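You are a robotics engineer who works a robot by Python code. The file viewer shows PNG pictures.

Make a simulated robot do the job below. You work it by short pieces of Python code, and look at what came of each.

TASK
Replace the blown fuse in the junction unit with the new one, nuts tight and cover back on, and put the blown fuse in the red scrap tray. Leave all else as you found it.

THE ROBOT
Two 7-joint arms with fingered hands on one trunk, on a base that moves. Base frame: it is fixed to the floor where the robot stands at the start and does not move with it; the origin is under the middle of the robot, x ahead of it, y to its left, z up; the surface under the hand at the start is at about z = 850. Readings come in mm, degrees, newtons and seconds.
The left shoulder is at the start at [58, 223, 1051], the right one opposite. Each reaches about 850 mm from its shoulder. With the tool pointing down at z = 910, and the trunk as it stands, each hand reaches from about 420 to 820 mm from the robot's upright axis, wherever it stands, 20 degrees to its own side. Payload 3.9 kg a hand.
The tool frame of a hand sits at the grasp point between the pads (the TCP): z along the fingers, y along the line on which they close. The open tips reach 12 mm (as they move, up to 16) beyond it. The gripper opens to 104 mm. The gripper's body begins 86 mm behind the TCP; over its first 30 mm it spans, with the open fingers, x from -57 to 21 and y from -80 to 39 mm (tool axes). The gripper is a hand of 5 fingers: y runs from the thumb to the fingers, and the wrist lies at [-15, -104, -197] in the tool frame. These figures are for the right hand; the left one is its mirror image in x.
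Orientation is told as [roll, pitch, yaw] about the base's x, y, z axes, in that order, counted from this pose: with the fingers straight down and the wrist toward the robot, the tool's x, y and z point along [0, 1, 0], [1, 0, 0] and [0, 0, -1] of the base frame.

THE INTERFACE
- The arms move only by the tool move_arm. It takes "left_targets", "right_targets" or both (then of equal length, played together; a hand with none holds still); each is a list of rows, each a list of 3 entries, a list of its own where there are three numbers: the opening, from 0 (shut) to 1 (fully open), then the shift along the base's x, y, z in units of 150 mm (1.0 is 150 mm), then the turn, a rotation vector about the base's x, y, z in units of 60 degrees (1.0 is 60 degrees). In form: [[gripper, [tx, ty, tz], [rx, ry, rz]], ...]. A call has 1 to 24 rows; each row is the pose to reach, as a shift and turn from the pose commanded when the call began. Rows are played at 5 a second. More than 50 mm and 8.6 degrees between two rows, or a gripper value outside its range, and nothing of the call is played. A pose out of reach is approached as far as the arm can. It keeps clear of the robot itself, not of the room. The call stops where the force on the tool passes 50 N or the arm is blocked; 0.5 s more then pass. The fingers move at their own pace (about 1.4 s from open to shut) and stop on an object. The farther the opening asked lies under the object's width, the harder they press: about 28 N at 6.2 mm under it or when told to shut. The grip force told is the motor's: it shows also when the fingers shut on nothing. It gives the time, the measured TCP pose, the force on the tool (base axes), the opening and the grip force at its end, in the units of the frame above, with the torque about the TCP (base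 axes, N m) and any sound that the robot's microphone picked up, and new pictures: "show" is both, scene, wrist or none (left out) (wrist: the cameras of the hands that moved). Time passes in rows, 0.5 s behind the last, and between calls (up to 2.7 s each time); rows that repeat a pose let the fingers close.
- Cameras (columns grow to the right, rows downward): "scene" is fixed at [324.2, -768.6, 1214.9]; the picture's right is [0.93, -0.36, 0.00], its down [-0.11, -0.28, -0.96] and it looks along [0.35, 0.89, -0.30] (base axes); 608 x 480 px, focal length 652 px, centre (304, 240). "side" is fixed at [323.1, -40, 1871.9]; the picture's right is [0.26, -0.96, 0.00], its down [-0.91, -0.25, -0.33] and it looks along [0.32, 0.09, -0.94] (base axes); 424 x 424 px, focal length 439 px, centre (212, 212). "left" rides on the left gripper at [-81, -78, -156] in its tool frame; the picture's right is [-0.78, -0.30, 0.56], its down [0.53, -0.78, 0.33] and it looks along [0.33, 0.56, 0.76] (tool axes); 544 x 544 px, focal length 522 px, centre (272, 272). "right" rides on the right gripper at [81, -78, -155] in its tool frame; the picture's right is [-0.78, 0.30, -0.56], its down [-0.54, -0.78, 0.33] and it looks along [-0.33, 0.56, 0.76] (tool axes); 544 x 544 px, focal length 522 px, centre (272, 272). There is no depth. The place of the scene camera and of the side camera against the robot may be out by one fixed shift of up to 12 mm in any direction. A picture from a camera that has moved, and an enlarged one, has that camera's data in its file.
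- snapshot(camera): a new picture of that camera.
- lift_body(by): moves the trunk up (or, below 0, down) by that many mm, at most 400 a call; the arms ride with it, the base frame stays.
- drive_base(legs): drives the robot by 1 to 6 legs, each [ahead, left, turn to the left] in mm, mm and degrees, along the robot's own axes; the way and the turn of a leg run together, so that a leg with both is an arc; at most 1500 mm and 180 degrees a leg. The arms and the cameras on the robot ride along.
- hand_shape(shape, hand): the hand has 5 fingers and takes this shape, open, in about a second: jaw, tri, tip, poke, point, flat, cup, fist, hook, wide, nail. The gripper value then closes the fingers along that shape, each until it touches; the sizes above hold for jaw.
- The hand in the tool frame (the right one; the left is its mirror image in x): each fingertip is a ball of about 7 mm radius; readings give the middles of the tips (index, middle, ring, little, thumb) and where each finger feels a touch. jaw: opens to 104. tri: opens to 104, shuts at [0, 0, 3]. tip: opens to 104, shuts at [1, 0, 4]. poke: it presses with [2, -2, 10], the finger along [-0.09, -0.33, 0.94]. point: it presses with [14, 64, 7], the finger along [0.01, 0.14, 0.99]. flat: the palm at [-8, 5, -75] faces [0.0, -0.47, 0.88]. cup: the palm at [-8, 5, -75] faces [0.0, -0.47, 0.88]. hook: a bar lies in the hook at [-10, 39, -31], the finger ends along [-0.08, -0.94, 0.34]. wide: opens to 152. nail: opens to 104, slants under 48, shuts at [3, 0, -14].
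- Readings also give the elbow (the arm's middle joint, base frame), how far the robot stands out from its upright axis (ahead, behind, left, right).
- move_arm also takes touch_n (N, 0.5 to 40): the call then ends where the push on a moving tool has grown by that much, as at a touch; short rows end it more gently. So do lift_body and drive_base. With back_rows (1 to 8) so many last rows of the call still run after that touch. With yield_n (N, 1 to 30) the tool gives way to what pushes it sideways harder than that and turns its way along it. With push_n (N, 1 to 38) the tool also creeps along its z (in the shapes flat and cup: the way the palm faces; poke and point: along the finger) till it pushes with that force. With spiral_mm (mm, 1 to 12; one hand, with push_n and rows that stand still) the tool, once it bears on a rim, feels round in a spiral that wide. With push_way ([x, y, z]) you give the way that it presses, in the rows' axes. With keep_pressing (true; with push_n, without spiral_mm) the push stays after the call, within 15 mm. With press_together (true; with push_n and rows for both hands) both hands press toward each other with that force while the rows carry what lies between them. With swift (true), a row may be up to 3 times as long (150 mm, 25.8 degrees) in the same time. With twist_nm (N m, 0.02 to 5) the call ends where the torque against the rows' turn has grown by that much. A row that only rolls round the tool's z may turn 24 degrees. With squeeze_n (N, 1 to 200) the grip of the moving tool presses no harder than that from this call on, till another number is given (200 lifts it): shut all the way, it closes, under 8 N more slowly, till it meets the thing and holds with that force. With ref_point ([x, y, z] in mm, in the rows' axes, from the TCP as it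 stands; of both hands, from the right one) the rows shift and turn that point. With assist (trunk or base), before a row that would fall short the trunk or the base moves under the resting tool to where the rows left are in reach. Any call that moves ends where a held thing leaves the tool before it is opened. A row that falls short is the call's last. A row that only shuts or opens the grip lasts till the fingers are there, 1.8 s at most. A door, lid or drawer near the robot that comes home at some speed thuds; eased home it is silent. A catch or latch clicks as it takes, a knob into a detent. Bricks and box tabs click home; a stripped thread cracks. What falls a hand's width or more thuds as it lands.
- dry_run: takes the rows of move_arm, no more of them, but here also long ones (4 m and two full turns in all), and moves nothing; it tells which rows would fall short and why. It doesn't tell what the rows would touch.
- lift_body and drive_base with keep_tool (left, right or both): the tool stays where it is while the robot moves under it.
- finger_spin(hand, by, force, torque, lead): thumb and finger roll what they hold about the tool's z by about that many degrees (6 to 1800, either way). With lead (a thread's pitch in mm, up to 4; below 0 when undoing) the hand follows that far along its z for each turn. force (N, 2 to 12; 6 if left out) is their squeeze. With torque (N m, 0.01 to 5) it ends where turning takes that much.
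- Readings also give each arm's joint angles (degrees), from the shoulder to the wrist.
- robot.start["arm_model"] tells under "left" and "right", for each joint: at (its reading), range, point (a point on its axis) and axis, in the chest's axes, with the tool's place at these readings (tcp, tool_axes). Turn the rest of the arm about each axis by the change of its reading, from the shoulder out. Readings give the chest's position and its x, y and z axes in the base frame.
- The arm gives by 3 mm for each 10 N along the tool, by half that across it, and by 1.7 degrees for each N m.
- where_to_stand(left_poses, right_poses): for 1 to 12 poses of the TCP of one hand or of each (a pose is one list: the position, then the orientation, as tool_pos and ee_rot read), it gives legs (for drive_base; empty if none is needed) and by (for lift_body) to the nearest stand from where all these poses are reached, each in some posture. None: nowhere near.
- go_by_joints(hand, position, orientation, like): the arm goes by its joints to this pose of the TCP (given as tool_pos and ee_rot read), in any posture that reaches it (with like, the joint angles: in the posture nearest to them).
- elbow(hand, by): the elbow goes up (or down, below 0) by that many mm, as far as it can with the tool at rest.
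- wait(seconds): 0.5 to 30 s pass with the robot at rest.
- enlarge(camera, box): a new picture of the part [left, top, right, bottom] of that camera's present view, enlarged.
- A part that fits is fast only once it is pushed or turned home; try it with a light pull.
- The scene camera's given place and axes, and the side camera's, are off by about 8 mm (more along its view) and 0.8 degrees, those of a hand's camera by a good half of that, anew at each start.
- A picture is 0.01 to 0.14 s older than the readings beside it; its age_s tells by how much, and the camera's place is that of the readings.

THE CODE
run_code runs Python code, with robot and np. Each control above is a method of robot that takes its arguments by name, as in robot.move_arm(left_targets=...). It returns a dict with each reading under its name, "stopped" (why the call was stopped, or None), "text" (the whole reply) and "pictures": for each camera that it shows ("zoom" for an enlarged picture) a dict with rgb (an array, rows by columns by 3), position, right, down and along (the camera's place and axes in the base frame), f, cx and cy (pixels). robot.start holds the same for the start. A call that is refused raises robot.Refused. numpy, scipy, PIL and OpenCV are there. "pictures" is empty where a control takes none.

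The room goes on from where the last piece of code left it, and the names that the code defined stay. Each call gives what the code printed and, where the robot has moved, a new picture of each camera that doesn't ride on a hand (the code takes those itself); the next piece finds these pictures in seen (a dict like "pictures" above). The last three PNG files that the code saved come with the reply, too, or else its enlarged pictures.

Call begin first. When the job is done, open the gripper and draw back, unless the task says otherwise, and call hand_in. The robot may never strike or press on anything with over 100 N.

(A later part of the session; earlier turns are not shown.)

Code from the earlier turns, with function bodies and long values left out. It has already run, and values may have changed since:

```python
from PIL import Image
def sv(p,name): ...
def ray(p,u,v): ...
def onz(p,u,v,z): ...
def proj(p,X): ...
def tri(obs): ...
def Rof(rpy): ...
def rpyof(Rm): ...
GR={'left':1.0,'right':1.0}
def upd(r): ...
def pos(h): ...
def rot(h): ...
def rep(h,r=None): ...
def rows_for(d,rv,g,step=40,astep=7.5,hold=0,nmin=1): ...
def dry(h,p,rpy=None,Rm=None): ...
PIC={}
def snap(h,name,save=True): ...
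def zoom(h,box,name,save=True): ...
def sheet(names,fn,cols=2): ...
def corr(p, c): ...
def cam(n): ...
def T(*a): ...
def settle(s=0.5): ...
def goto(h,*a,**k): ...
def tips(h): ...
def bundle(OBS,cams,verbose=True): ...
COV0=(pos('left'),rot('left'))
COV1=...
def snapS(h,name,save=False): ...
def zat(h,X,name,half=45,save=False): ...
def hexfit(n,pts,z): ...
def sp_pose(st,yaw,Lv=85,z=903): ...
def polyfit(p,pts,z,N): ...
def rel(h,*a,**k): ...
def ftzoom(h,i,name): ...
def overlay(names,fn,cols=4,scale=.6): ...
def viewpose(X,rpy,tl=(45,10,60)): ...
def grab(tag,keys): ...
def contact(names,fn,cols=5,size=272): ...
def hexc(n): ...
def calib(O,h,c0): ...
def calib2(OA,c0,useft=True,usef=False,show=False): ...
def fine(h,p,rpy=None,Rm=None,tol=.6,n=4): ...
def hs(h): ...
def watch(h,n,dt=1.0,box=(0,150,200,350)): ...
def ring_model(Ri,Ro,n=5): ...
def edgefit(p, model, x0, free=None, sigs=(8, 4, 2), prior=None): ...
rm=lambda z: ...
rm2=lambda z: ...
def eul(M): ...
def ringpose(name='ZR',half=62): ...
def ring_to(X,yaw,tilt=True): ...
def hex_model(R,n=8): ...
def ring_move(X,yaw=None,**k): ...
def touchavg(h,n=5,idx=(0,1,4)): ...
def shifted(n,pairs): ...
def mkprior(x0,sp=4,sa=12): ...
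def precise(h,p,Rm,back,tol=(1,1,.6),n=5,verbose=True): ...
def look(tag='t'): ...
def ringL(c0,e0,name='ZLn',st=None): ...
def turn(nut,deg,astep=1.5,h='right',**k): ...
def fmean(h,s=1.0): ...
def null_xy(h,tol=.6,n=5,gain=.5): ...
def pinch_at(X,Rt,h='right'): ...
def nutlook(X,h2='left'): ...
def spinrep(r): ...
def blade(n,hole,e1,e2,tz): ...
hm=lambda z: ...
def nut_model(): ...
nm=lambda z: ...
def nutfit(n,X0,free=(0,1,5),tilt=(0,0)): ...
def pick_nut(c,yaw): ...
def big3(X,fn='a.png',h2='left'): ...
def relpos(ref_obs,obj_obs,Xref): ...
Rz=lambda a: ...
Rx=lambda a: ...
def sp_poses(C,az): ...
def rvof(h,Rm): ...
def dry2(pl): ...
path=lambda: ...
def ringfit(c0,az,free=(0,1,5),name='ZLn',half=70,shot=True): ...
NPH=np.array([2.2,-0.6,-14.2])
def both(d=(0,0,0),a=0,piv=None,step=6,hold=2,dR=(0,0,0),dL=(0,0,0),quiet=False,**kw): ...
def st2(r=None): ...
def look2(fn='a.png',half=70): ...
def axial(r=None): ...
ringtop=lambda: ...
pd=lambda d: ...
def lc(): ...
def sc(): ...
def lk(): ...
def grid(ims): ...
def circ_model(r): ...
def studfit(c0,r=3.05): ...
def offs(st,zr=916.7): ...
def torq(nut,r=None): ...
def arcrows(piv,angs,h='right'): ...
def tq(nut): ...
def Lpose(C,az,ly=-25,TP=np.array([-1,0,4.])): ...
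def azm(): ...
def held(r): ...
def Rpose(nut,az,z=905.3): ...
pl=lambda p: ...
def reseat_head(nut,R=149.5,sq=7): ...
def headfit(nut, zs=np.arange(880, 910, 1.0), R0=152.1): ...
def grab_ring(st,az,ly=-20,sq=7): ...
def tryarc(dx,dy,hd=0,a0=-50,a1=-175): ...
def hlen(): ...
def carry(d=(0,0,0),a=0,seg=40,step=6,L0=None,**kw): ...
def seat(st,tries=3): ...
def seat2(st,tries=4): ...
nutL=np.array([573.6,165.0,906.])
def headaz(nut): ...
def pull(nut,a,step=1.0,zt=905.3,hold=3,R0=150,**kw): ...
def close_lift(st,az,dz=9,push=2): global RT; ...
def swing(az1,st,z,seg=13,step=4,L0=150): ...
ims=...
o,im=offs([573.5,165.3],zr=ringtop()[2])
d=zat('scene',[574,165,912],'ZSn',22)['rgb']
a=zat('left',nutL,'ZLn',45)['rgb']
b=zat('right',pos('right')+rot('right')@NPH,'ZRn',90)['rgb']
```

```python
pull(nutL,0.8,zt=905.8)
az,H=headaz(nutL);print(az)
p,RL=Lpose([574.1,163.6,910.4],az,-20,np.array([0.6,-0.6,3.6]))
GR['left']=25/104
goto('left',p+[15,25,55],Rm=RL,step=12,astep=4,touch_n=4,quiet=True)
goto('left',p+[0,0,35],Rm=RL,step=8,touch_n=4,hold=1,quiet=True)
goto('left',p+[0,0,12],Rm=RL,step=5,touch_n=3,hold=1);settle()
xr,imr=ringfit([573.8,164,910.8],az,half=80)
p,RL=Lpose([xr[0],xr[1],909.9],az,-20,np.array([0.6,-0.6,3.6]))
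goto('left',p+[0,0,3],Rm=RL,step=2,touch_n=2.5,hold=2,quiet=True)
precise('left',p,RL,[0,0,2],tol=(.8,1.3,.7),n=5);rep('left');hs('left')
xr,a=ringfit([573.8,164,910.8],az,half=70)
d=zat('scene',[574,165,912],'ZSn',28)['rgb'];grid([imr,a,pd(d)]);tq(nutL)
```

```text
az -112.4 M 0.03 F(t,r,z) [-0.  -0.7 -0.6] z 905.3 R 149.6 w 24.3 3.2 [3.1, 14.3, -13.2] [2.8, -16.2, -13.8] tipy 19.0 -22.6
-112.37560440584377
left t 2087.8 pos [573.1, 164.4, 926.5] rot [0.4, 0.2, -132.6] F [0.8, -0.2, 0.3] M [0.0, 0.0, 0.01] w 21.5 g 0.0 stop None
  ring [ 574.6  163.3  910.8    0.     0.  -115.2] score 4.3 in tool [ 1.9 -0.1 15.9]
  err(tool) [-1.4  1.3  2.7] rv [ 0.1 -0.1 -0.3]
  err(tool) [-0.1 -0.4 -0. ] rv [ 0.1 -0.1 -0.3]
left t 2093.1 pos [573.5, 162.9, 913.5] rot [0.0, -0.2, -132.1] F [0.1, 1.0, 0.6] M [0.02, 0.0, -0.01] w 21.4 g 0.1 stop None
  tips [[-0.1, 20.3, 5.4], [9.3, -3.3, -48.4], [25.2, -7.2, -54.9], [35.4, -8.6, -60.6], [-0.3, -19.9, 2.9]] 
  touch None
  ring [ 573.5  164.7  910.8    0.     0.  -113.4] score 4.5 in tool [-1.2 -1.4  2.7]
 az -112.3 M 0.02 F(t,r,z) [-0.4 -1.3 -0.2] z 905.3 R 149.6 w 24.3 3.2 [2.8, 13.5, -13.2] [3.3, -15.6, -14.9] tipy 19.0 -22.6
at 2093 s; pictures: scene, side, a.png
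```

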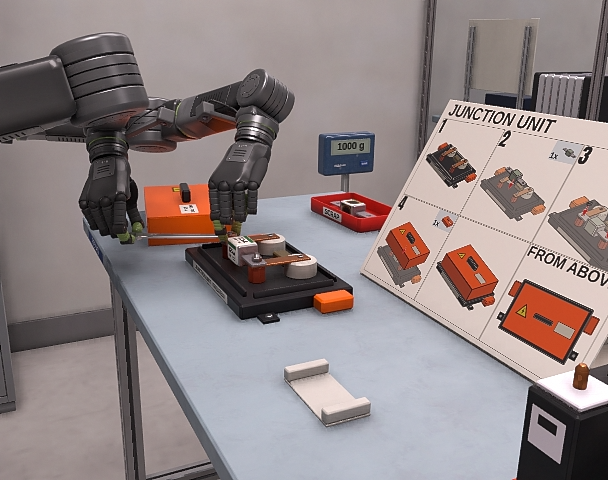

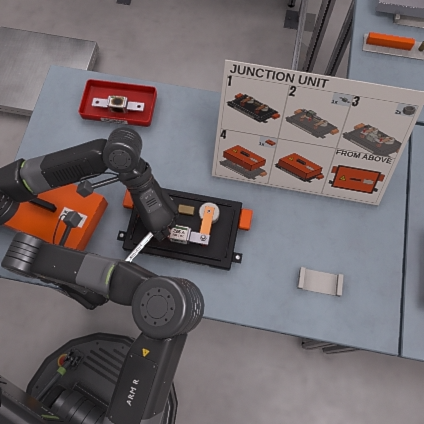

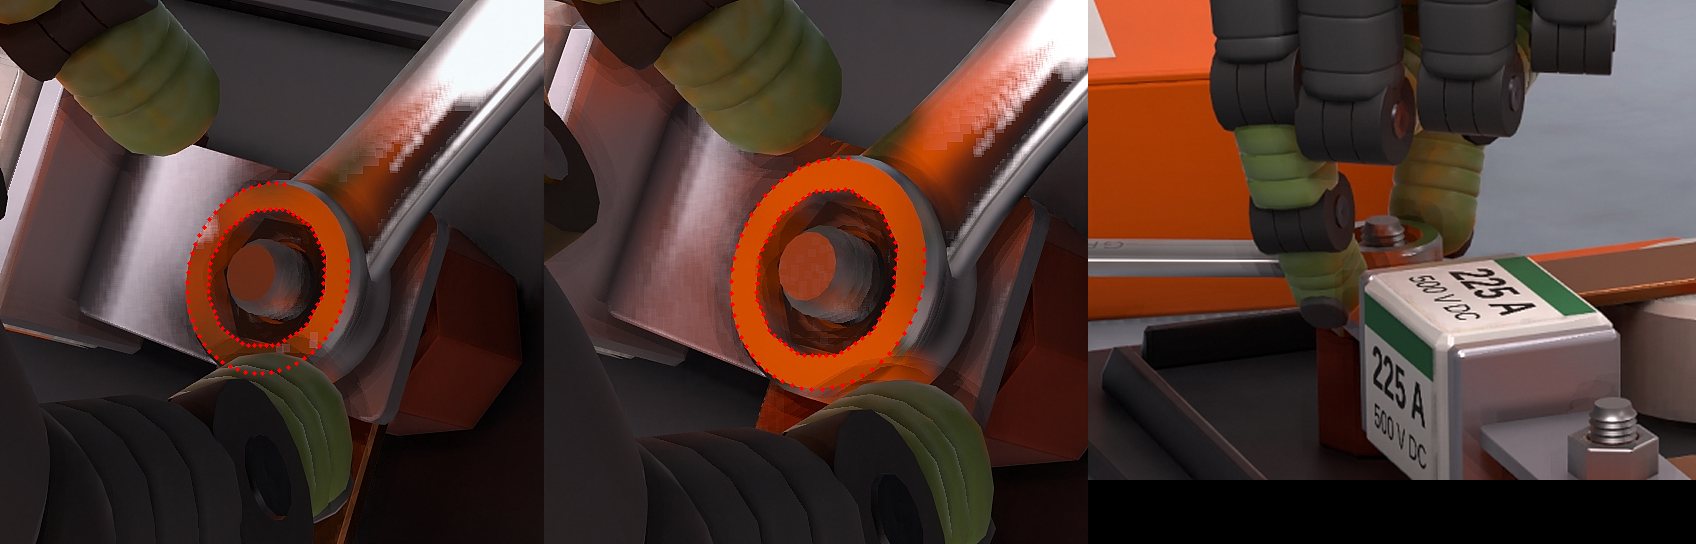

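```python
p=pos('left')-rot('left')[:,0]*1.4-rot('left')[:,1]*0.5+[0,0,0.2]
precise('left',p,rot('left'),[0,0,2],tol=(.7,1.3,.6),n=5);rep('left');hs('left')
a,b=close_lift([573.8,164.3],az,10,push=0)
d=zat('scene',[574,165,912],'ZSn',28)['rgb'];grid([a,b,pd(d)])
```

```text
err(tool) [-1.3 -0.6 -0.1] rv [-0.1  0.1  0. ]
  err(tool) [ 1.4 -2.1  0.7] rv [-0.1 -0.1  0.5]
  err(tool) [ 0.2 -0.1 -0.2] rv [-0.1 -0.1  0.1]
left t 2097.2 pos [572.6, 164.3, 913.5] rot [-0.2, -0.2, -132.2] F [0.6, 0.1, 0.5] M [0.0, 0.0, 0.0] w 24.7 g 0.1 stop None
  tips [[-0.1, 18.8, 5.0], [9.0, -2.2, -46.8], [25.2, -7.2, -54.9], [35.4, -8.6, -60.6], [-0.3, -19.9, 2.9]] 
  touch [[3.7, 19.5, 11.0], None, None, None, None]
left t 2099.3 pos [573.0, 165.7, 913.4] rot [-0.2, -0.2, -132.2] F [0.4, 0.0, 2.5] M [-0.03, -0.01, 0.06] w 16.0 g 2.8 stop None
  tips [[-0.1, 16.5, 3.8], [8.1, -3.2, -55.2], [24.6, -5.4, -61.4], [35.8, -5.8, -68.0], [-0.2, -15.8, 3.1]] 
  touch [[-0.4, 13.4, 6.7], None, None, None, [2.0, -10.2, 3.3]]
  ring [ 573.9  163.5  910.3    0.     0.  -113.6] score 4.2 in tool [2.2 1.  3.1]
  l [573.0, 165.6, 913.2] [-0.1, -0.2, -132.2] F [0.34, 0.04, 1.7] w 17.3 g 4.8 touch [[-0.7, 12.5, 5.7], None, None, None, [0.5, -10.2, 3.0]]
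  r [436.3, 220.7, 891.0] [15.0, -0.5, -112.3] F [-0.41, 0.36, -0.78] w 24.3 g 3.2 touch [[3.0, 13.2, -13.1], None, None, None, [3.0, -16.4, -14.4]]
  t 2099.8 ringtop [573.9 163.4 910.1] az 247.1 len 150.7 dz -4.8 
  l [574.2, 164.4, 917.7] [-0.2, -0.2, -132.2] F [-0.43, 0.67, -1.36] w 16.7 g 3.5 touch [[-1.8, 11.1, 3.6], None, None, None, [1.3, -10.2, 3.2]]
  r [435.8, 221.8, 895.7] [15.0, -0.5, -112.3] F [-1.14, 0.51, -0.41] w 24.9 g 3.1 touch [[3.4, 14.4, -13.8], None, None, None, [3.2, -15.3, -13.9]]
  t 2102.3 ringtop [575.1 162.2 914.6] az 246.6 len 153.1 dz -4.6 
  l [574.7, 163.2, 922.9] [-0.1, -0.2, -132.2] F [0.16, -0.4, 0.02] w 17.3 g 3.3 touch [[-1.6, 11.3, 3.9], None, None, None, [2.4, -10.0, 2.9]]
  r [436.4, 220.6, 901.0] [15.0, -0.5, -112.3] F [-0.04, -0.17, -0.25] w 24.5 g 2.9 touch [[3.0, 14.1, -13.2], None, None, None, [2.9, -16.3, -13.5]]
  t 2104.5 ringtop [575.6 161.  919.8] az 246.5 len 153.0 dz -4.5 
  tips [[-0.4, 15.4, 4.2], [8.0, -3.4, -53.6], [24.8, -6.0, -61.1], [35.9, -6.7, -66.8], [0.2, -15.9, 3.0]] 
  touch [[-1.6, 11.3, 3.9], None, None, None, [2.4, -10.0, 2.9]]
  ring [ 574.9  162.8  919.8    0.     0.  -112.4] score 3.8 in tool [0.4 0.1 3.1]
at 2105 s; pictures: scene, side, a.png
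```

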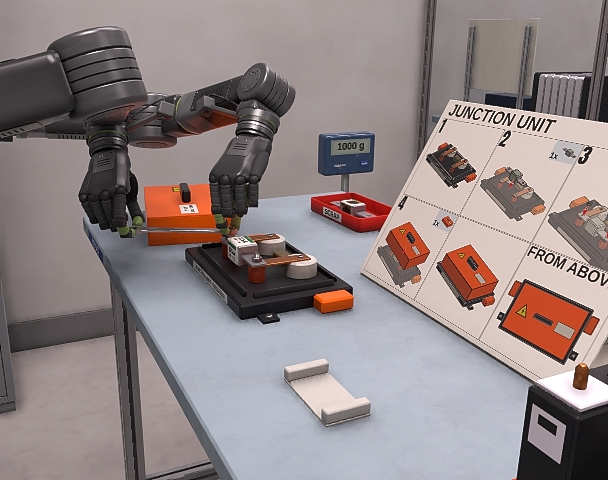

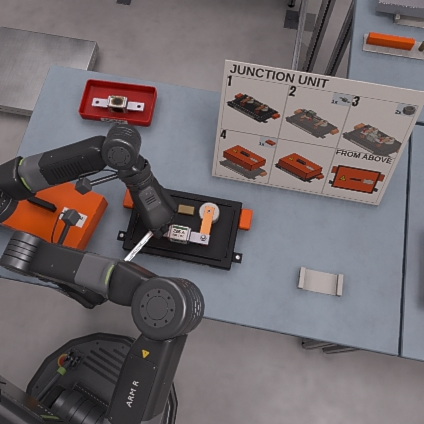

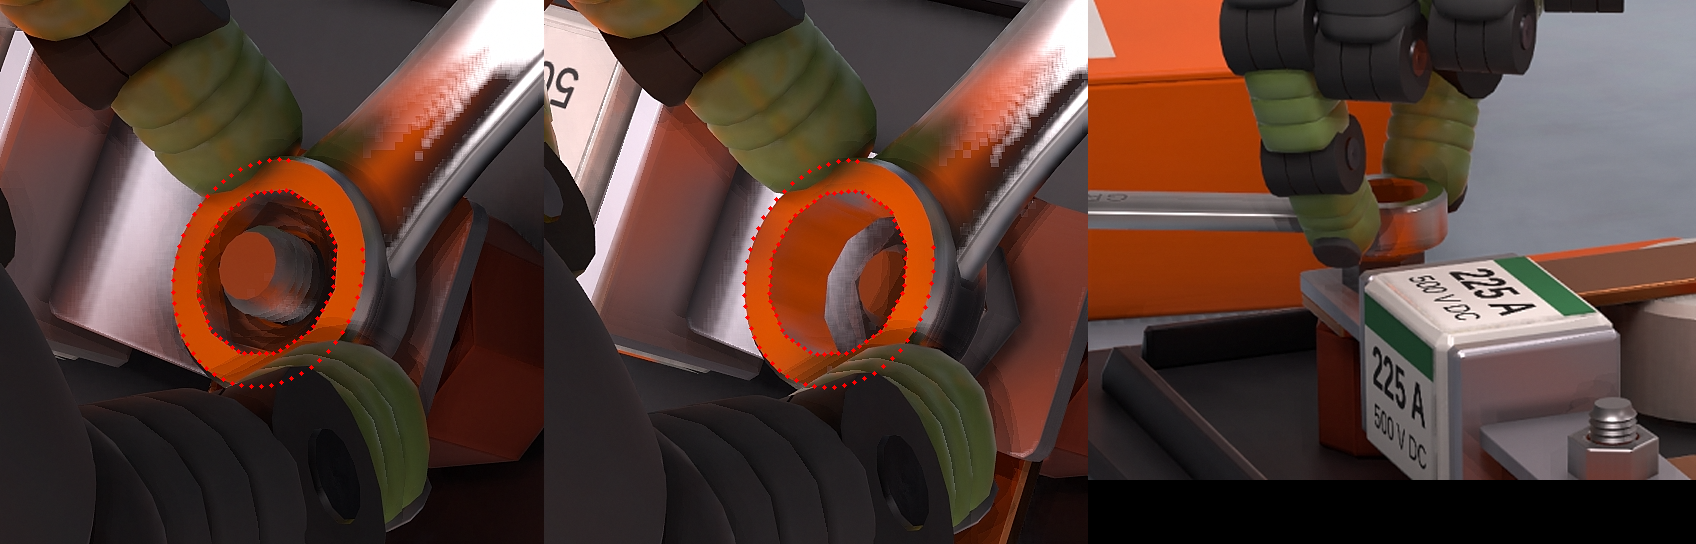

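```python
RT=np.array([0.4,0.1,3.0])
upd(robot.move_arm(left_targets=[[0.0,[0,0,0],[0,0,0]]]*3,squeeze_n=7))
r=swing(-50,[574,164.5],922,seg=16,step=5,L0=150.5)
if held(r): r=carry([0,0,942-ringtop()[2]],L0=150.5)
if held(r):
    r=upd(robot.drive_base(legs=[[41,-155,0],[0,0,15],[-75,-145,0]]));print(r['stopped'],r['robot x, y, heading']);settle();st2()
look2()
```

```text
az -96.4 [574.5 164.8 921.4] len 151.7 ax 0.3 FL [0.17, -0.4, -0.15] wL 16.8 3.8 [-2.9, 11.2, 4.7] [1.9, -10.0, 3.3] wR 25.0 3.4 [2.9, 14.6, -14.3] [3.5, -16.0, -15.2]
  az -81.1 [573.2 164.2 922.7] len 150.8 ax 0.4 FL [0.59, -0.29, 0.0] wL 16.1 7.2 [-1.7, 10.5, 3.7] [1.1, -10.5, 3.4] wR 24.7 3.3 [2.8, 13.8, -14.2] [3.2, -16.2, -14.5]
  az -65.7 [573.3 163.9 921.1] len 147.9 ax 1.6 FL [1.47, 0.5, -0.09] wL 16.0 6.7 [-1.1, 10.6, 4.4] [2.0, -10.3, 3.4] wR 24.2 5.3 [2.8, 14.7, -14.2] [3.4, -15.8, -13.6]
  az -50.0 [573.1 166.  922.8] len 149.7 ax 0.8 FL [1.07, 0.32, -0.4] wL 14.4 7.0 [-1.5, 10.6, 4.2] [0.6, -10.3, 2.9] wR 24.3 2.7 [2.9, 13.6, -12.8] [3.0, -16.5, -14.1]
   seg 0 len 152.1 axial -0.9 wL 13.8 3.4 [-1.8, 10.8, 4.2] [2.0, -9.4, 3.2] wR 24.3 3.6 [3.4, 13.7, -13.1] [4.0, -15.9, -14.5]
  l [573.5, 167.0, 943.9] [-0.2, 0.3, -69.4] F [-0.85, -0.57, -0.46] w 13.8 g 3.4 touch [[-1.8, 10.8, 4.2], None, None, None, [2.0, -9.4, 3.2]]
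  r [460.2, 68.5, 922.2] [15.3, -0.6, -49.6] F [0.37, 0.76, -0.26] w 24.3 g 3.6 touch [[3.4, 13.7, -13.1], None, None, None, [4.0, -15.9, -14.5]]
  t 2118.0 ringtop [573.9 167.1 940.9] az -49.4 len 152.1 dz -4.4 
None [5.4, -0.0, 0.1]
  l [519.3, -4.9, 944.4] [-0.3, 0.4, -54.0] F [0.23, -0.82, -0.08] w 15.2 g 6.9 touch [[-3.1, 11.9, 3.6], None, None, None, [1.4, -10.7, 2.2]]
  r [434.4, -130.2, 920.7] [15.2, -0.3, -34.3] F [-0.45, 1.01, -0.43] w 24.2 g 2.9 touch [[3.0, 13.5, -14.4], None, None, None, [3.4, -16.4, -14.6]]
  t 2122.6 ringtop [519.7  -4.7 941.4] az -34.5 len 153.3 dz -6.4
at 2123 s; pictures: scene, side, a.png
```

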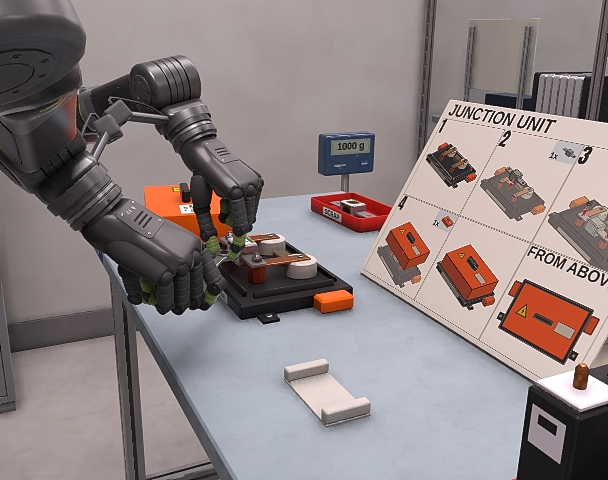

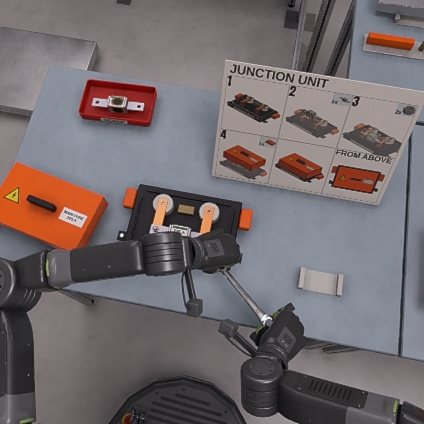

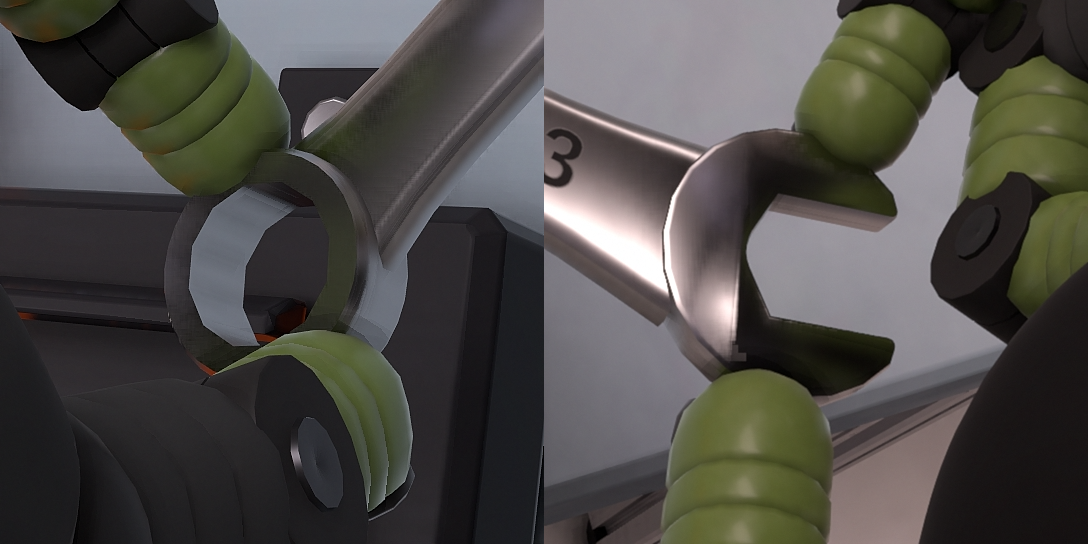

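```python
r=carry(np.array([560,-100,935])-ringtop(),a=3.6-azm(),seg=36,L0=151)
if held(r): r=carry(np.array([560,-156,905])-ringtop(),a=3.6-azm(),seg=30,L0=151)
if held(r): r=carry(np.array([560,-156,884])-ringtop(),a=3.6-azm(),seg=30,step=3,L0=151,touch_n=4)
snap('left','L1');b=zat('right',pos('right')+rot('right')@NPH,'ZRn',150)['rgb'];d=zat('side',[565,-235,870],'ZTn',50)['rgb']
grid([PIC['L1']['rgb'],b,np.pad(d,((0,120),(0,0),(0,0)))])
```

```text
seg 0 len 152.7 axial 0.1 wL 15.1 6.6 [-1.3, 10.7, 3.7] [0.2, -9.5, 3.3] wR 24.2 3.4 [2.8, 13.2, -14.3] [2.3, -16.2, -14.1]
   seg 1 len 151.2 axial 0.5 wL 15.1 7.3 [-1.7, 10.9, 3.7] [1.1, -9.6, 3.2] wR 24.2 3.1 [2.6, 12.5, -14.2] [3.0, -15.7, -14.1]
   seg 2 len 151.7 axial 1.3 wL 15.0 6.9 [-1.5, 11.0, 3.8] [2.2, -11.3, 3.3] wR 24.2 3.4 [2.8, 13.7, -14.2] [3.8, -16.3, -13.9]
   seg 3 len 150.9 axial 1.1 wL 15.0 7.4 [-1.4, 11.0, 3.6] [1.8, -10.1, 3.0] wR 24.2 3.0 [3.2, 14.3, -14.1] [3.3, -16.6, -13.9]
   seg 4 len 150.0 axial 1.5 wL 15.0 6.8 [-0.8, 10.7, 4.0] [2.8, -10.2, 3.7] wR 24.2 3.4 [2.9, 14.0, -14.0] [2.8, -15.9, -13.5]
   seg 5 len 150.7 axial 0.2 wL 15.4 6.7 [-2.3, 10.9, 3.7] [1.0, -10.2, 2.8] wR 24.2 3.1 [3.1, 12.9, -14.1] [2.8, -16.5, -14.6]
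  l [559.1, -101.5, 937.5] [0.1, 0.2, -16.0] F [0.2, 0.15, 0.01] w 15.4 g 6.7 touch [[-2.3, 10.9, 3.7], None, None, None, [1.0, -10.2, 2.8]]
  r [570.0, -249.9, 915.1] [15.1, -0.4, 3.6] F [-0.51, -0.22, -0.13] w 24.2 g 3.1 touch [[3.1, 12.9, -14.1], None, None, None, [2.8, -16.5, -14.6]]
  t 2134.6 ringtop [ 559.3 -101.1  934.5] az 3.8 len 150.7 dz -5.1 
   seg 0 len 150.6 axial -0.4 wL 15.4 7.1 [-1.7, 11.7, 4.3] [1.0, -10.3, 2.5] wR 24.2 3.5 [4.0, 12.4, -13.8] [3.0, -15.7, -14.1]
   seg 1 len 151.6 axial -1.2 wL 15.4 7.0 [-2.5, 10.6, 4.1] [1.5, -8.6, 2.9] wR 24.2 2.9 [3.5, 13.3, -13.9] [3.7, -15.9, -13.5]
   seg 2 len 151.9 axial -0.8 wL 14.9 6.7 [-0.9, 12.4, 4.1] [0.8, -9.3, 3.0] wR 24.2 3.4 [3.0, 12.5, -14.7] [2.2, -15.7, -14.0]
  l [560.7, -155.5, 907.0] [0.1, 0.3, -16.0] F [0.78, -1.24, -0.46] w 14.9 g 6.7 touch [[-0.9, 12.4, 4.1], None, None, None, [0.8, -9.3, 3.0]]
  r [570.7, -305.1, 885.1] [15.2, -0.5, 3.6] F [-0.17, 0.27, -0.12] w 24.2 g 3.4 touch [[3.0, 12.5, -14.7], None, None, None, [2.2, -15.7, -14.0]]
  t 2139.5 ringtop [ 560.9 -155.1  904. ] az 3.5 len 151.9 dz -4.6 
   seg 0 len 152.2 axial 0.4 wL 14.9 6.9 [-2.2, 12.1, 4.3] [2.2, -9.1, 3.7] wR 24.2 3.1 [3.5, 12.2, -13.7] [3.1, -16.3, -13.4]
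  l [559.8, -155.5, 886.7] [0.1, 0.3, -16.1] F [0.78, 0.51, -0.52] w 14.9 g 6.9 touch [[-2.2, 12.1, 4.3], None, None, None, [2.2, -9.1, 3.7]]
  r [569.7, -305.4, 865.0] [15.1, -0.3, 3.7] F [-0.83, -0.3, -0.76] w 24.2 g 3.1 touch [[3.5, 12.2, -13.7], None, None, None, [3.1, -16.3, -13.4]]
  t 2141.4 ringtop [ 560.  -155.1  883.7] az 3.4 len 152.2 dz -4.4
at 2141 s; pictures: scene, side, L1.png, a.png
```

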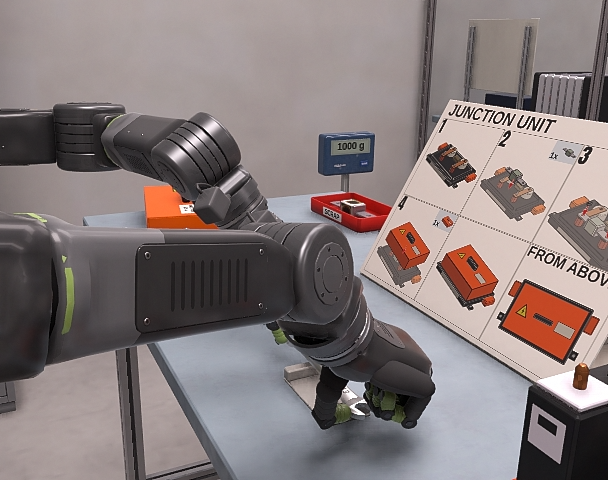

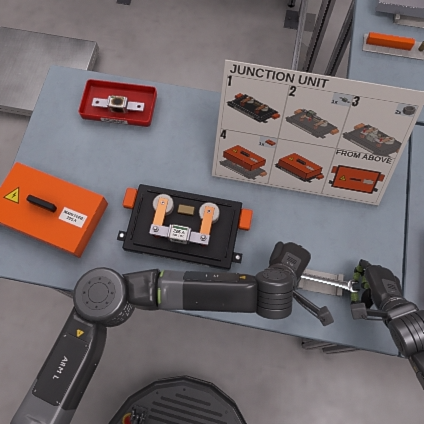

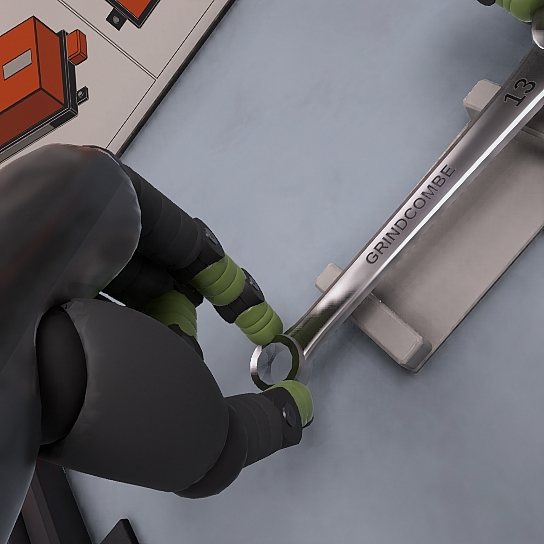

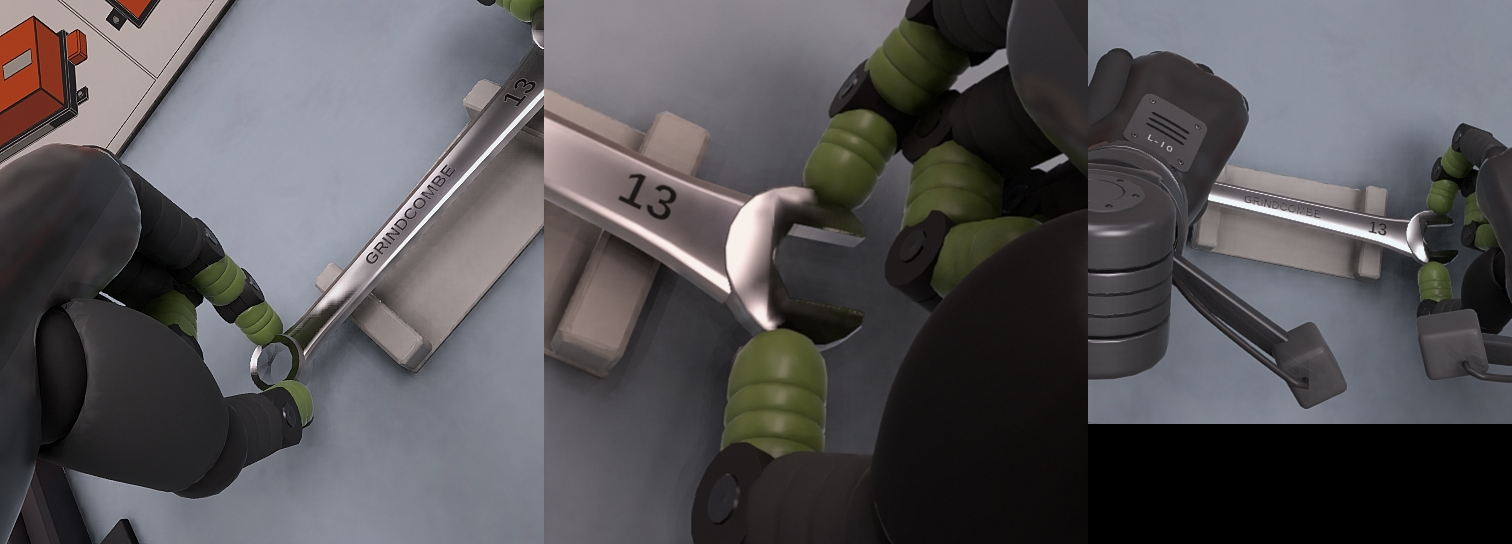

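```python
r=both([0,0,-7],step=1.2,hold=1,touch_n=2.5,quiet=True)
r=both([0,0,-6],step=.45,hold=2,touch_n=2.0)
settle();st2()
ok=ringtop()[2]<875.5
print(ok)
if ok:
    GR['left']=30/104;GR['right']=40/104
    r=upd(robot.move_arm(left_targets=[[GR['left'],[0,0,0],[0,0,0]]]*5,right_targets=[[GR['right'],[0,0,0],[0,0,0]]]*5));st2()
    look2('b.png')
    both([0,0,20],step=3,hold=0,quiet=True);both([0,0,70],step=12,hold=1)
snap('left','L1')
```

```text
l [559.0, -155.1, 877.0] [0.1, 0.3, -16.1] F [0.6, 0.3, 0.1] w 15.8 g 6.8 touch [[-1.2, 10.8, 3.3], None, None, None, [1.1, -9.8, 3.1]]
  r [568.9, -305.3, 855.1] [15.1, -0.3, 3.7] F [-1.1, -0.9, 1.2] w 24.3 g 2.8 touch [[2.9, 13.2, -13.8], None, None, None, [2.9, -16.3, -14.6]]
  t 2146.2 ringtop [ 559.2 -154.7  874. ] az 3.4 len 152.5 dz -4.6 stopped in row 13 (right hand): the force on the tool changed by as much as was asked; the commanded pose now lies on the row's line, as far along as the tool got
  l [559.2, -155.1, 876.9] [0.1, 0.3, -16.1] F [0.74, 0.2, -0.12] w 15.8 g 6.6 touch [[-1.4, 10.7, 3.3], None, None, None, [0.9, -9.7, 2.8]]
  r [568.9, -305.7, 855.5] [15.1, -0.2, 3.7] F [-0.85, 0.13, 0.75] w 24.3 g 2.9 touch [[3.0, 13.1, -14.7], None, None, None, [2.4, -16.0, -14.0]]
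  t 2146.7 ringtop [ 559.4 -154.7  873.9] az 3.4 len 152.8 dz -4.1 
True
  l [559.0, -155.0, 877.1] [0.2, 0.3, -16.3] F [0.11, -0.06, -0.06] w 28.0 g 0.1 touch [None, None, None, None, None]
  r [569.4, -305.5, 855.0] [15.1, -0.5, 3.7] F [-0.3, 0.01, 0.21] w 41.0 g 0.1 touch [None, None, None, None, None]
  t 2148.9 ringtop [ 559.2 -154.6  874.1] az 3.6 len 152.8 dz -4.8 
  l [559.9, -155.1, 967.6] [0.2, 0.3, -16.3] F [-0.3, 0.0, -0.1] w 28.0 g 0.0 touch [None, None, None, None, None]
  r [569.7, -305.4, 945.0] [15.1, -0.4, 3.7] F [0.4, 0.0, -0.4] w 41.0 g 0.2 touch [None, None, None, None, None]
  t 2152.6 ringtop [ 560.1 -154.7  964.6] az 3.4 len 152.6 dz -5.3
at 2153 s; pictures: scene, side, b.png, L1.png
```

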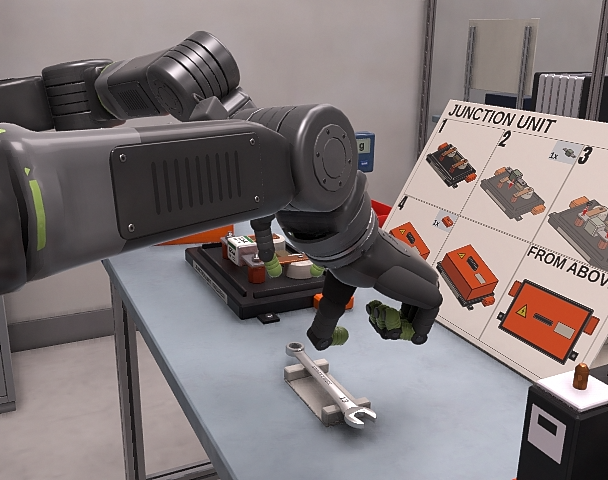

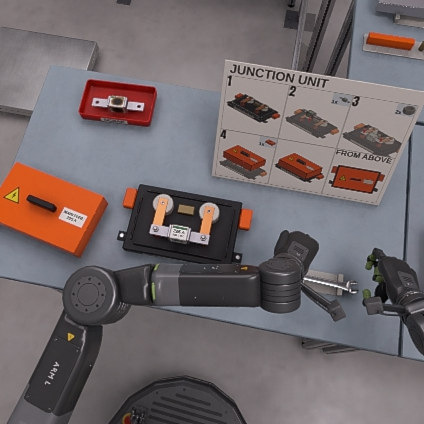

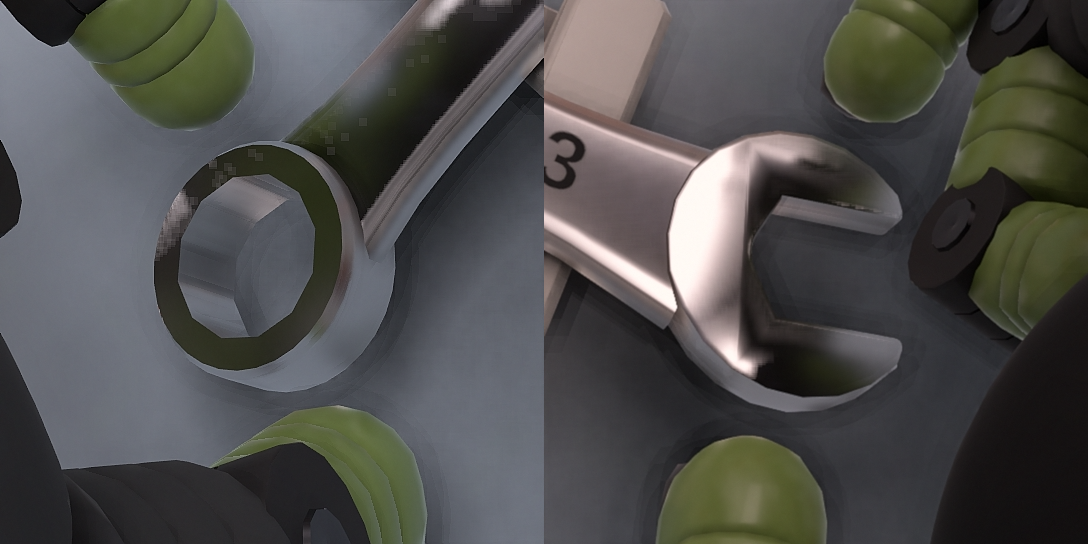

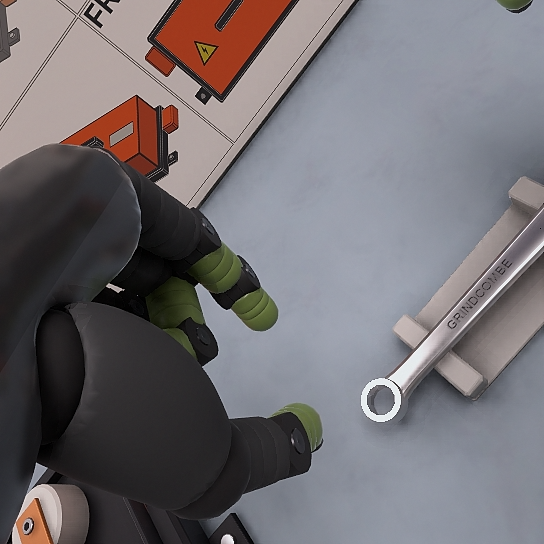

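```python
goto('left',[555,0,1000],Rm=Rof([0,0,-10]),step=30,astep=5)
goto('left',[560,130,990],Rm=Rof([0,0,0]),step=30,astep=5,hold=1)
goto('right',[500,-260,1000],Rm=Rof([0,0,5]),step=20,astep=4,hold=1)
settle()
a=zat('left',[578,108,905],'ZLn',150)['rgb'];d=zat('scene',[578,108,900],'ZSn',45)['rgb'];grid([a,pd(d)])
r=upd(robot.hand_shape(shape='tri',hand='left'));GR['left']=0.6
goto('left',[520,300,1020],Rm=Rof([0,0,0]),step=30,hold=0)
goto('left',[520,434,1020],Rm=Rof([0,0,-6]),step=30,hold=1)
snapS('left','C1',True)
z=zat('side',[561,420,900],'ZTn',75);sv(z,'c.png')
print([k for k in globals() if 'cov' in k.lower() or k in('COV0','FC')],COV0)
```

```text
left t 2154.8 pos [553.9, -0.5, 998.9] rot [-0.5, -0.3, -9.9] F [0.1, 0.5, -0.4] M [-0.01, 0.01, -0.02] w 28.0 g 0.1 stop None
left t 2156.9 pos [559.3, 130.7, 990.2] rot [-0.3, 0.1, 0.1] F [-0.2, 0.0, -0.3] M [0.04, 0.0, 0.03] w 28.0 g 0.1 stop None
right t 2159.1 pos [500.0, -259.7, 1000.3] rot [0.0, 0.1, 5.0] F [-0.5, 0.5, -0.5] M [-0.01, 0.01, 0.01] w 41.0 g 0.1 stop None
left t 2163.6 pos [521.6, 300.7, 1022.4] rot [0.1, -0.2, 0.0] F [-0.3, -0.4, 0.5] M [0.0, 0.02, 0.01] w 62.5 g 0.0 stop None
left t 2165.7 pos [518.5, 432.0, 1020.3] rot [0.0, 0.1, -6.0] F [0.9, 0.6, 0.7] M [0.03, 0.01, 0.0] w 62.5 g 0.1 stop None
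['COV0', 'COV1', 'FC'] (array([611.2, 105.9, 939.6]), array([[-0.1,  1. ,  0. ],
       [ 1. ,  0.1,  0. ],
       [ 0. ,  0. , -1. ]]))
at 2167 s; pictures: scene, side, a.png, C1.png, c.png
```

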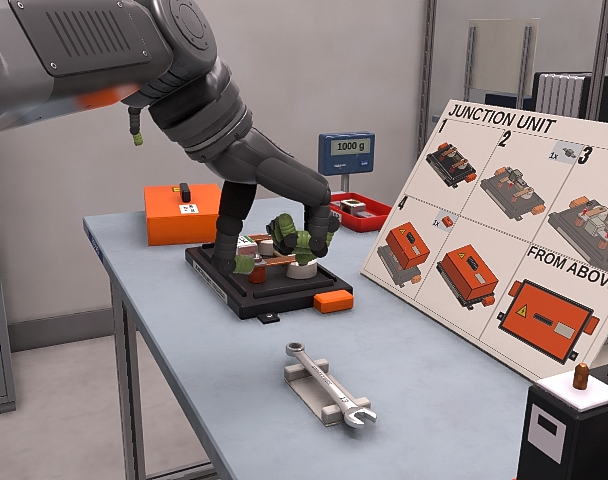

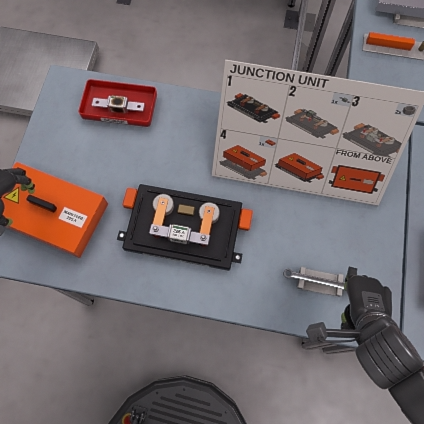

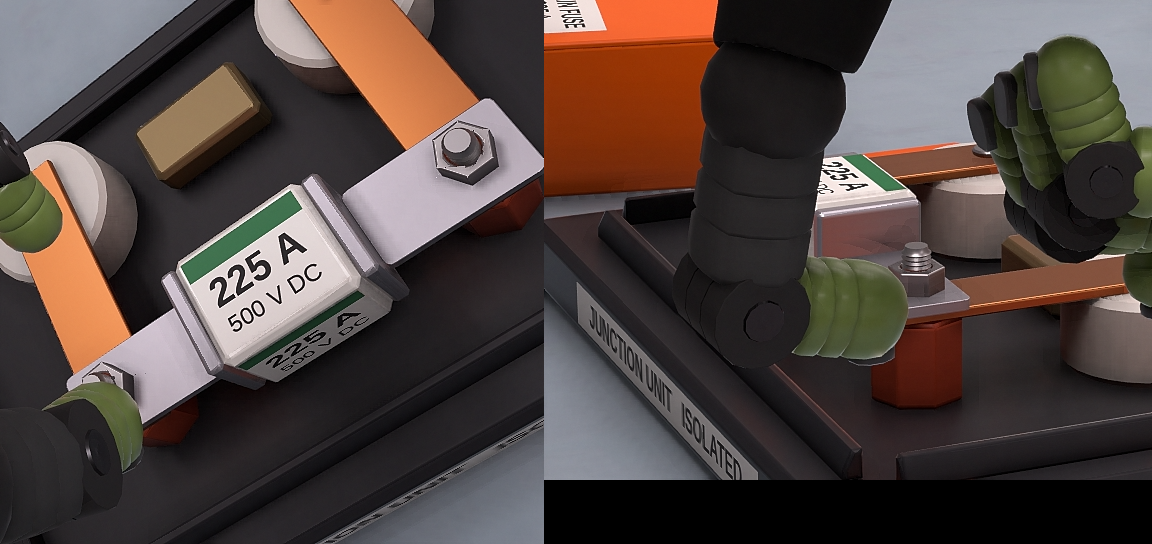

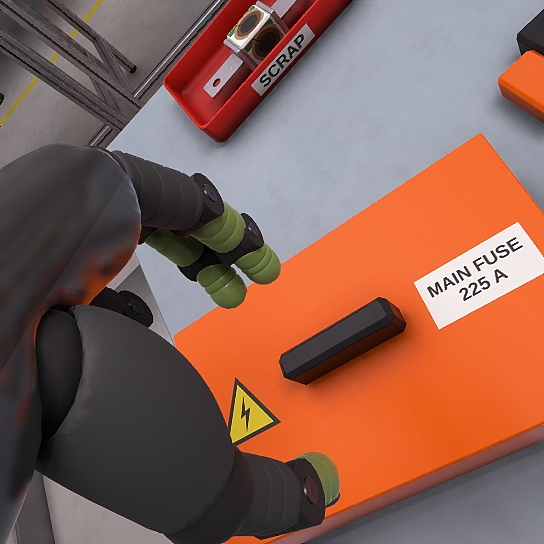

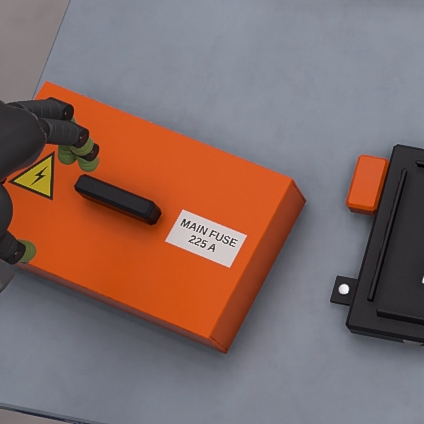

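```python
CF=dict(l1=(598.4,59.7),l2=(628.4,61.8),l3=(632.2,1.2),l4=(602.6,-0.3),t1=(584.7,207.3),t2=(625.6,188.7),t3=(587.2,164.2),NL=(527,223),NR=(543,-15.6),FR=(692,-5.4),FL=(676,233.6))
CC=np.array([609.5,108.9])
def rigid(A,B):
    A=np.array(A);B=np.array(B);a=A-A.mean(0);b=B-B.mean(0)
    th=np.arctan2((a[:,0]*b[:,1]-a[:,1]*b[:,0]).sum(),(a*b).sum());R2=np.array([[np.cos(th),-np.sin(th)],[np.sin(th),np.cos(th)]])
    t=B.mean(0)-R2@A.mean(0);return np.degrees(th),R2,t,np.round(B-(A@R2.T+t),1),np.sqrt((b**2).sum()/(a**2).sum())
def coverfit(n,obs,z):
    p=cam(n);A=[CF[k] for k in obs];B=[onz(p,*obs[k],z)[:2] for k in obs]
    th,R2,t,res,s=rigid(A,B);print(n,'dyaw %.1f'%th,'centre',np.round(R2@CC+t,1),'handle',np.round(R2@np.array([609,107])+t,1),'scale %.3f'%s,res.tolist());return th,R2,t
f1=coverfit('C1',dict(l1=(438,329),l2=(414,283),l3=(519,222),t2=(237,377),t3=(280,421),FR=(481,133)),902.5)
f2=coverfit('ZTn',dict(l1=(165,240),l2=(184,208),l3=(249,233),l4=(230,268),t1=(8,183),t2=(54,151),t3=(53,197),FL=(46,81),FR=(291,177),NR=(212,336)),902.5)
print(T(('C1',438,329),('ZTn',165,240)),T(('C1',481,133),('ZTn',291,177)))
print([onz(cam('C1'),u,v,931) for u,v in[(284,368),(388,309)]])
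print(COV1)
Image.fromarray(np.hstack([PIC['L7']['rgb'],PIC['L8']['rgb']])).save('a.png')
```

```text
C1 dyaw -11.2 centre [560.  438.8] handle [559.1 437.1] scale 0.997 [[0.5, 0.3], [-0.2, 0.1], [0.2, 0.2], [-0.9, -0.9], [0.7, 0.3], [-0.2, -0.1]]
ZTn dyaw -10.7 centre [562.8 439.7] handle [561.9 437.9] scale 0.999 [[-0.4, 1.2], [0.2, -0.2], [0.9, -0.1], [-2.3, 0.3], [-1.2, 0.2], [-0.9, 0.3], [2.5, 1.3], [0.3, -1.5], [-0.6, 0.7], [1.5, -2.1]]
[541.  393.5 903.2] [[-2.2, -1.2], [0.2, 1.5]]
[620.3 311.4 902.7] [[-3.3, -0.9], [0.6, 2.1]]
[541.  393.5 903.2] [620.3 311.4 902.7]
[array([560.5, 468.3, 931. ]), array([552., 404., 931.])]
(array([561.5, 433.5, 918.4]), array([[-0.1,  1. , -0. ],
       [ 1. ,  0.1, -0. ],
       [-0. , -0. , -1. ]]))
at 2167 s; pictures: a.png
```

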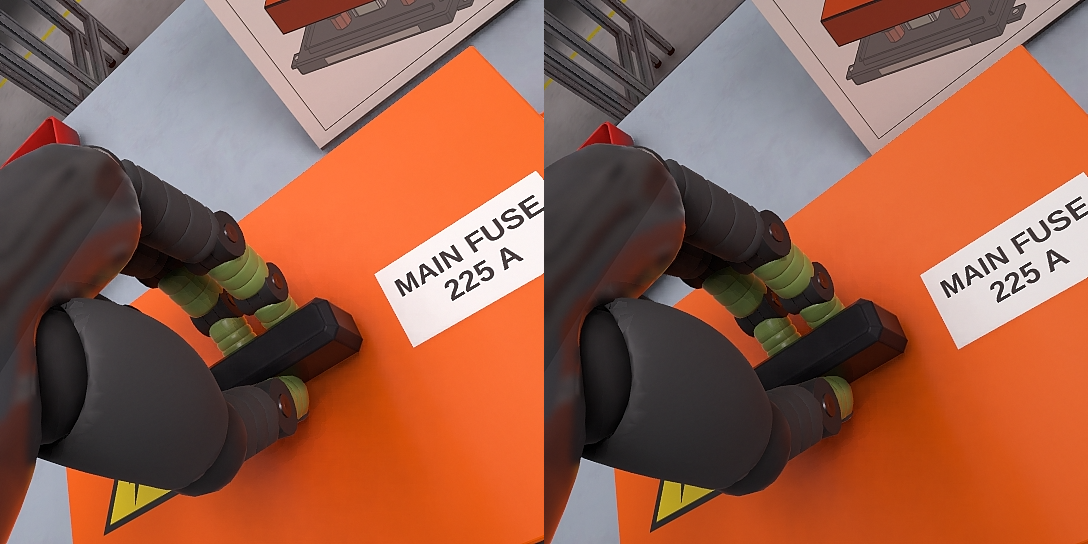

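```python
f0=coverfit('L7',dict(l1=(413,347),l2=(375,274),l3=(536,171),FR=(472,46),t1=(104,535)),924.5);print(PIC['L7']['tp'],rpyof(PIC['L7']['tR']))
RL=Rof([0,0,-7.3]);GR['left']=45/104
goto('left',[558.5,437.5,965],Rm=RL,step=15,hold=0)
goto('left',[558.5,437.5,925],Rm=RL,step=6,touch_n=3,hold=1)
precise('left',[558.5,437.5,918.5],RL,[0,0,3],tol=(1.2,1.0,1.0),n=4);hs('left')
snapS('left','C2',True)
```

```text
L7 dyaw 0.2 centre [608.6 112.5] handle [608.1 110.6] scale 1.011 [[0.2, -0.3], [0.2, -0.6], [0.4, -0.3], [-0.0, -0.9], [-0.8, 2.0]]
[611.2 105.9 939.6] [0.  0.  3.8]
left t 2168.5 pos [559.6, 437.1, 962.4] rot [0.0, 0.4, -7.6] F [0.4, -0.4, 0.3] M [-0.01, 0.02, -0.02] w 43.6 g 0.0 stop None
left t 2171.7 pos [557.5, 437.1, 924.5] rot [0.1, -0.1, -7.5] F [-1.2, 0.8, -1.0] M [0.0, -0.02, 0.0] w 44.4 g 0.2 stop None
  err(tool) [ 0.8 -0.3  7.4] rv [-0.1  0.2  0.2]
  err(tool) [-1.3  0.2  0.5] rv [ 0.1  0.1 -0.3]
  err(tool) [-1.3  0.7  0.2] rv [ 0.1  0.1 -0.3]
  err(tool) [1.4 1.2 0.1] rv [ 0.2 -0.   0.2]
  tips [[-8.6, 28.3, 3.9], [9.1, 29.5, 3.7], [24.8, -7.3, -55.1], [35.7, -8.3, -61.8], [0.9, -30.1, 3.5]] 
  touch None
at 2178 s; pictures: scene, side, C2.png
```

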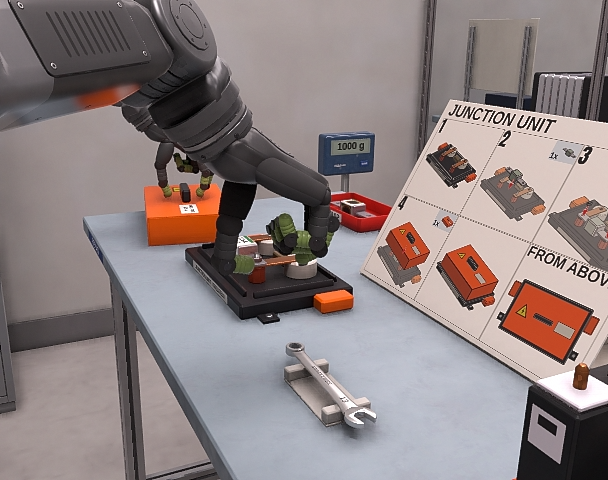

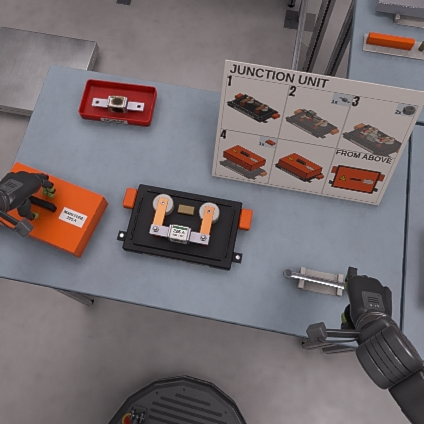

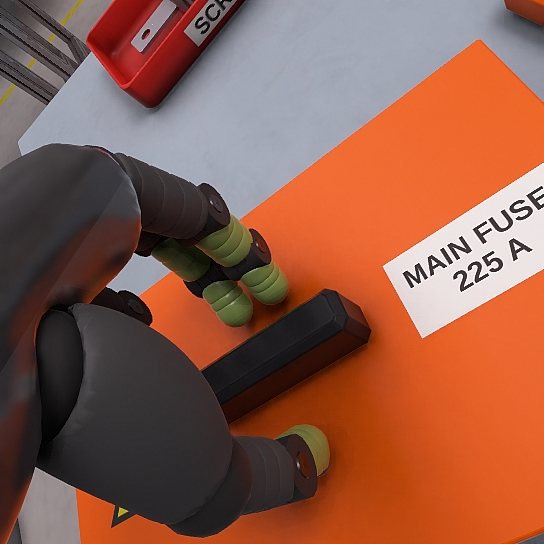

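```python
GR['left']=22/104;rel('left',[0,0,0],hold=2,quiet=True)
GR['left']=0.0
r=upd(robot.move_arm(left_targets=[[0.0,[0,0,0],[0,0,0]]]*6,squeeze_n=10));rep('left');hs('left')
snapS('left','C3')
rel('left',[0,0,14],step=2,hold=3);hs('left');print(fmean('left'))
snapS('left','C4')
d=zat('scene',[561,400,890],'ZSn',60)['rgb'];grid([PIC['C3']['rgb'],PIC['C4']['rgb'],pd(d)])
```

```text
left t 2182.2 pos [557.1, 436.5, 918.1] rot [-0.2, 0.0, -7.5] F [0.7, -0.4, 0.0] M [0.02, 0.01, 0.02] w 11.9 g 10.0 stop None
  tips [[-10.0, 11.9, 4.2], [9.0, 12.5, 3.0], [25.2, -5.4, -65.6], [36.1, -6.0, -69.4], [0.0, -14.1, 2.7]] 
  touch [[-9.0, 8.2, 3.8], [8.9, 8.2, 2.9], None, None, [0.0, -7.5, 2.7]]
left t 2185.1 pos [560.3, 437.3, 932.1] rot [-0.2, -0.1, -7.5] F [-0.7, 0.8, -2.8] M [0.0, 0.05, -0.01] w 12.1 g 9.8 stop None
  tips [[-8.9, 12.5, 4.1], [9.6, 12.8, 3.7], [24.9, -3.8, -65.4], [37.9, -5.0, -71.0], [-0.3, -12.8, 2.5]] 
  touch [[-9.3, 8.1, 4.1], [8.1, 7.2, 3.0], None, None, [-1.1, -8.1, 2.9]]
[ 0.2 -0.1 -2.6]
at 2187 s; pictures: scene, side, a.png
```

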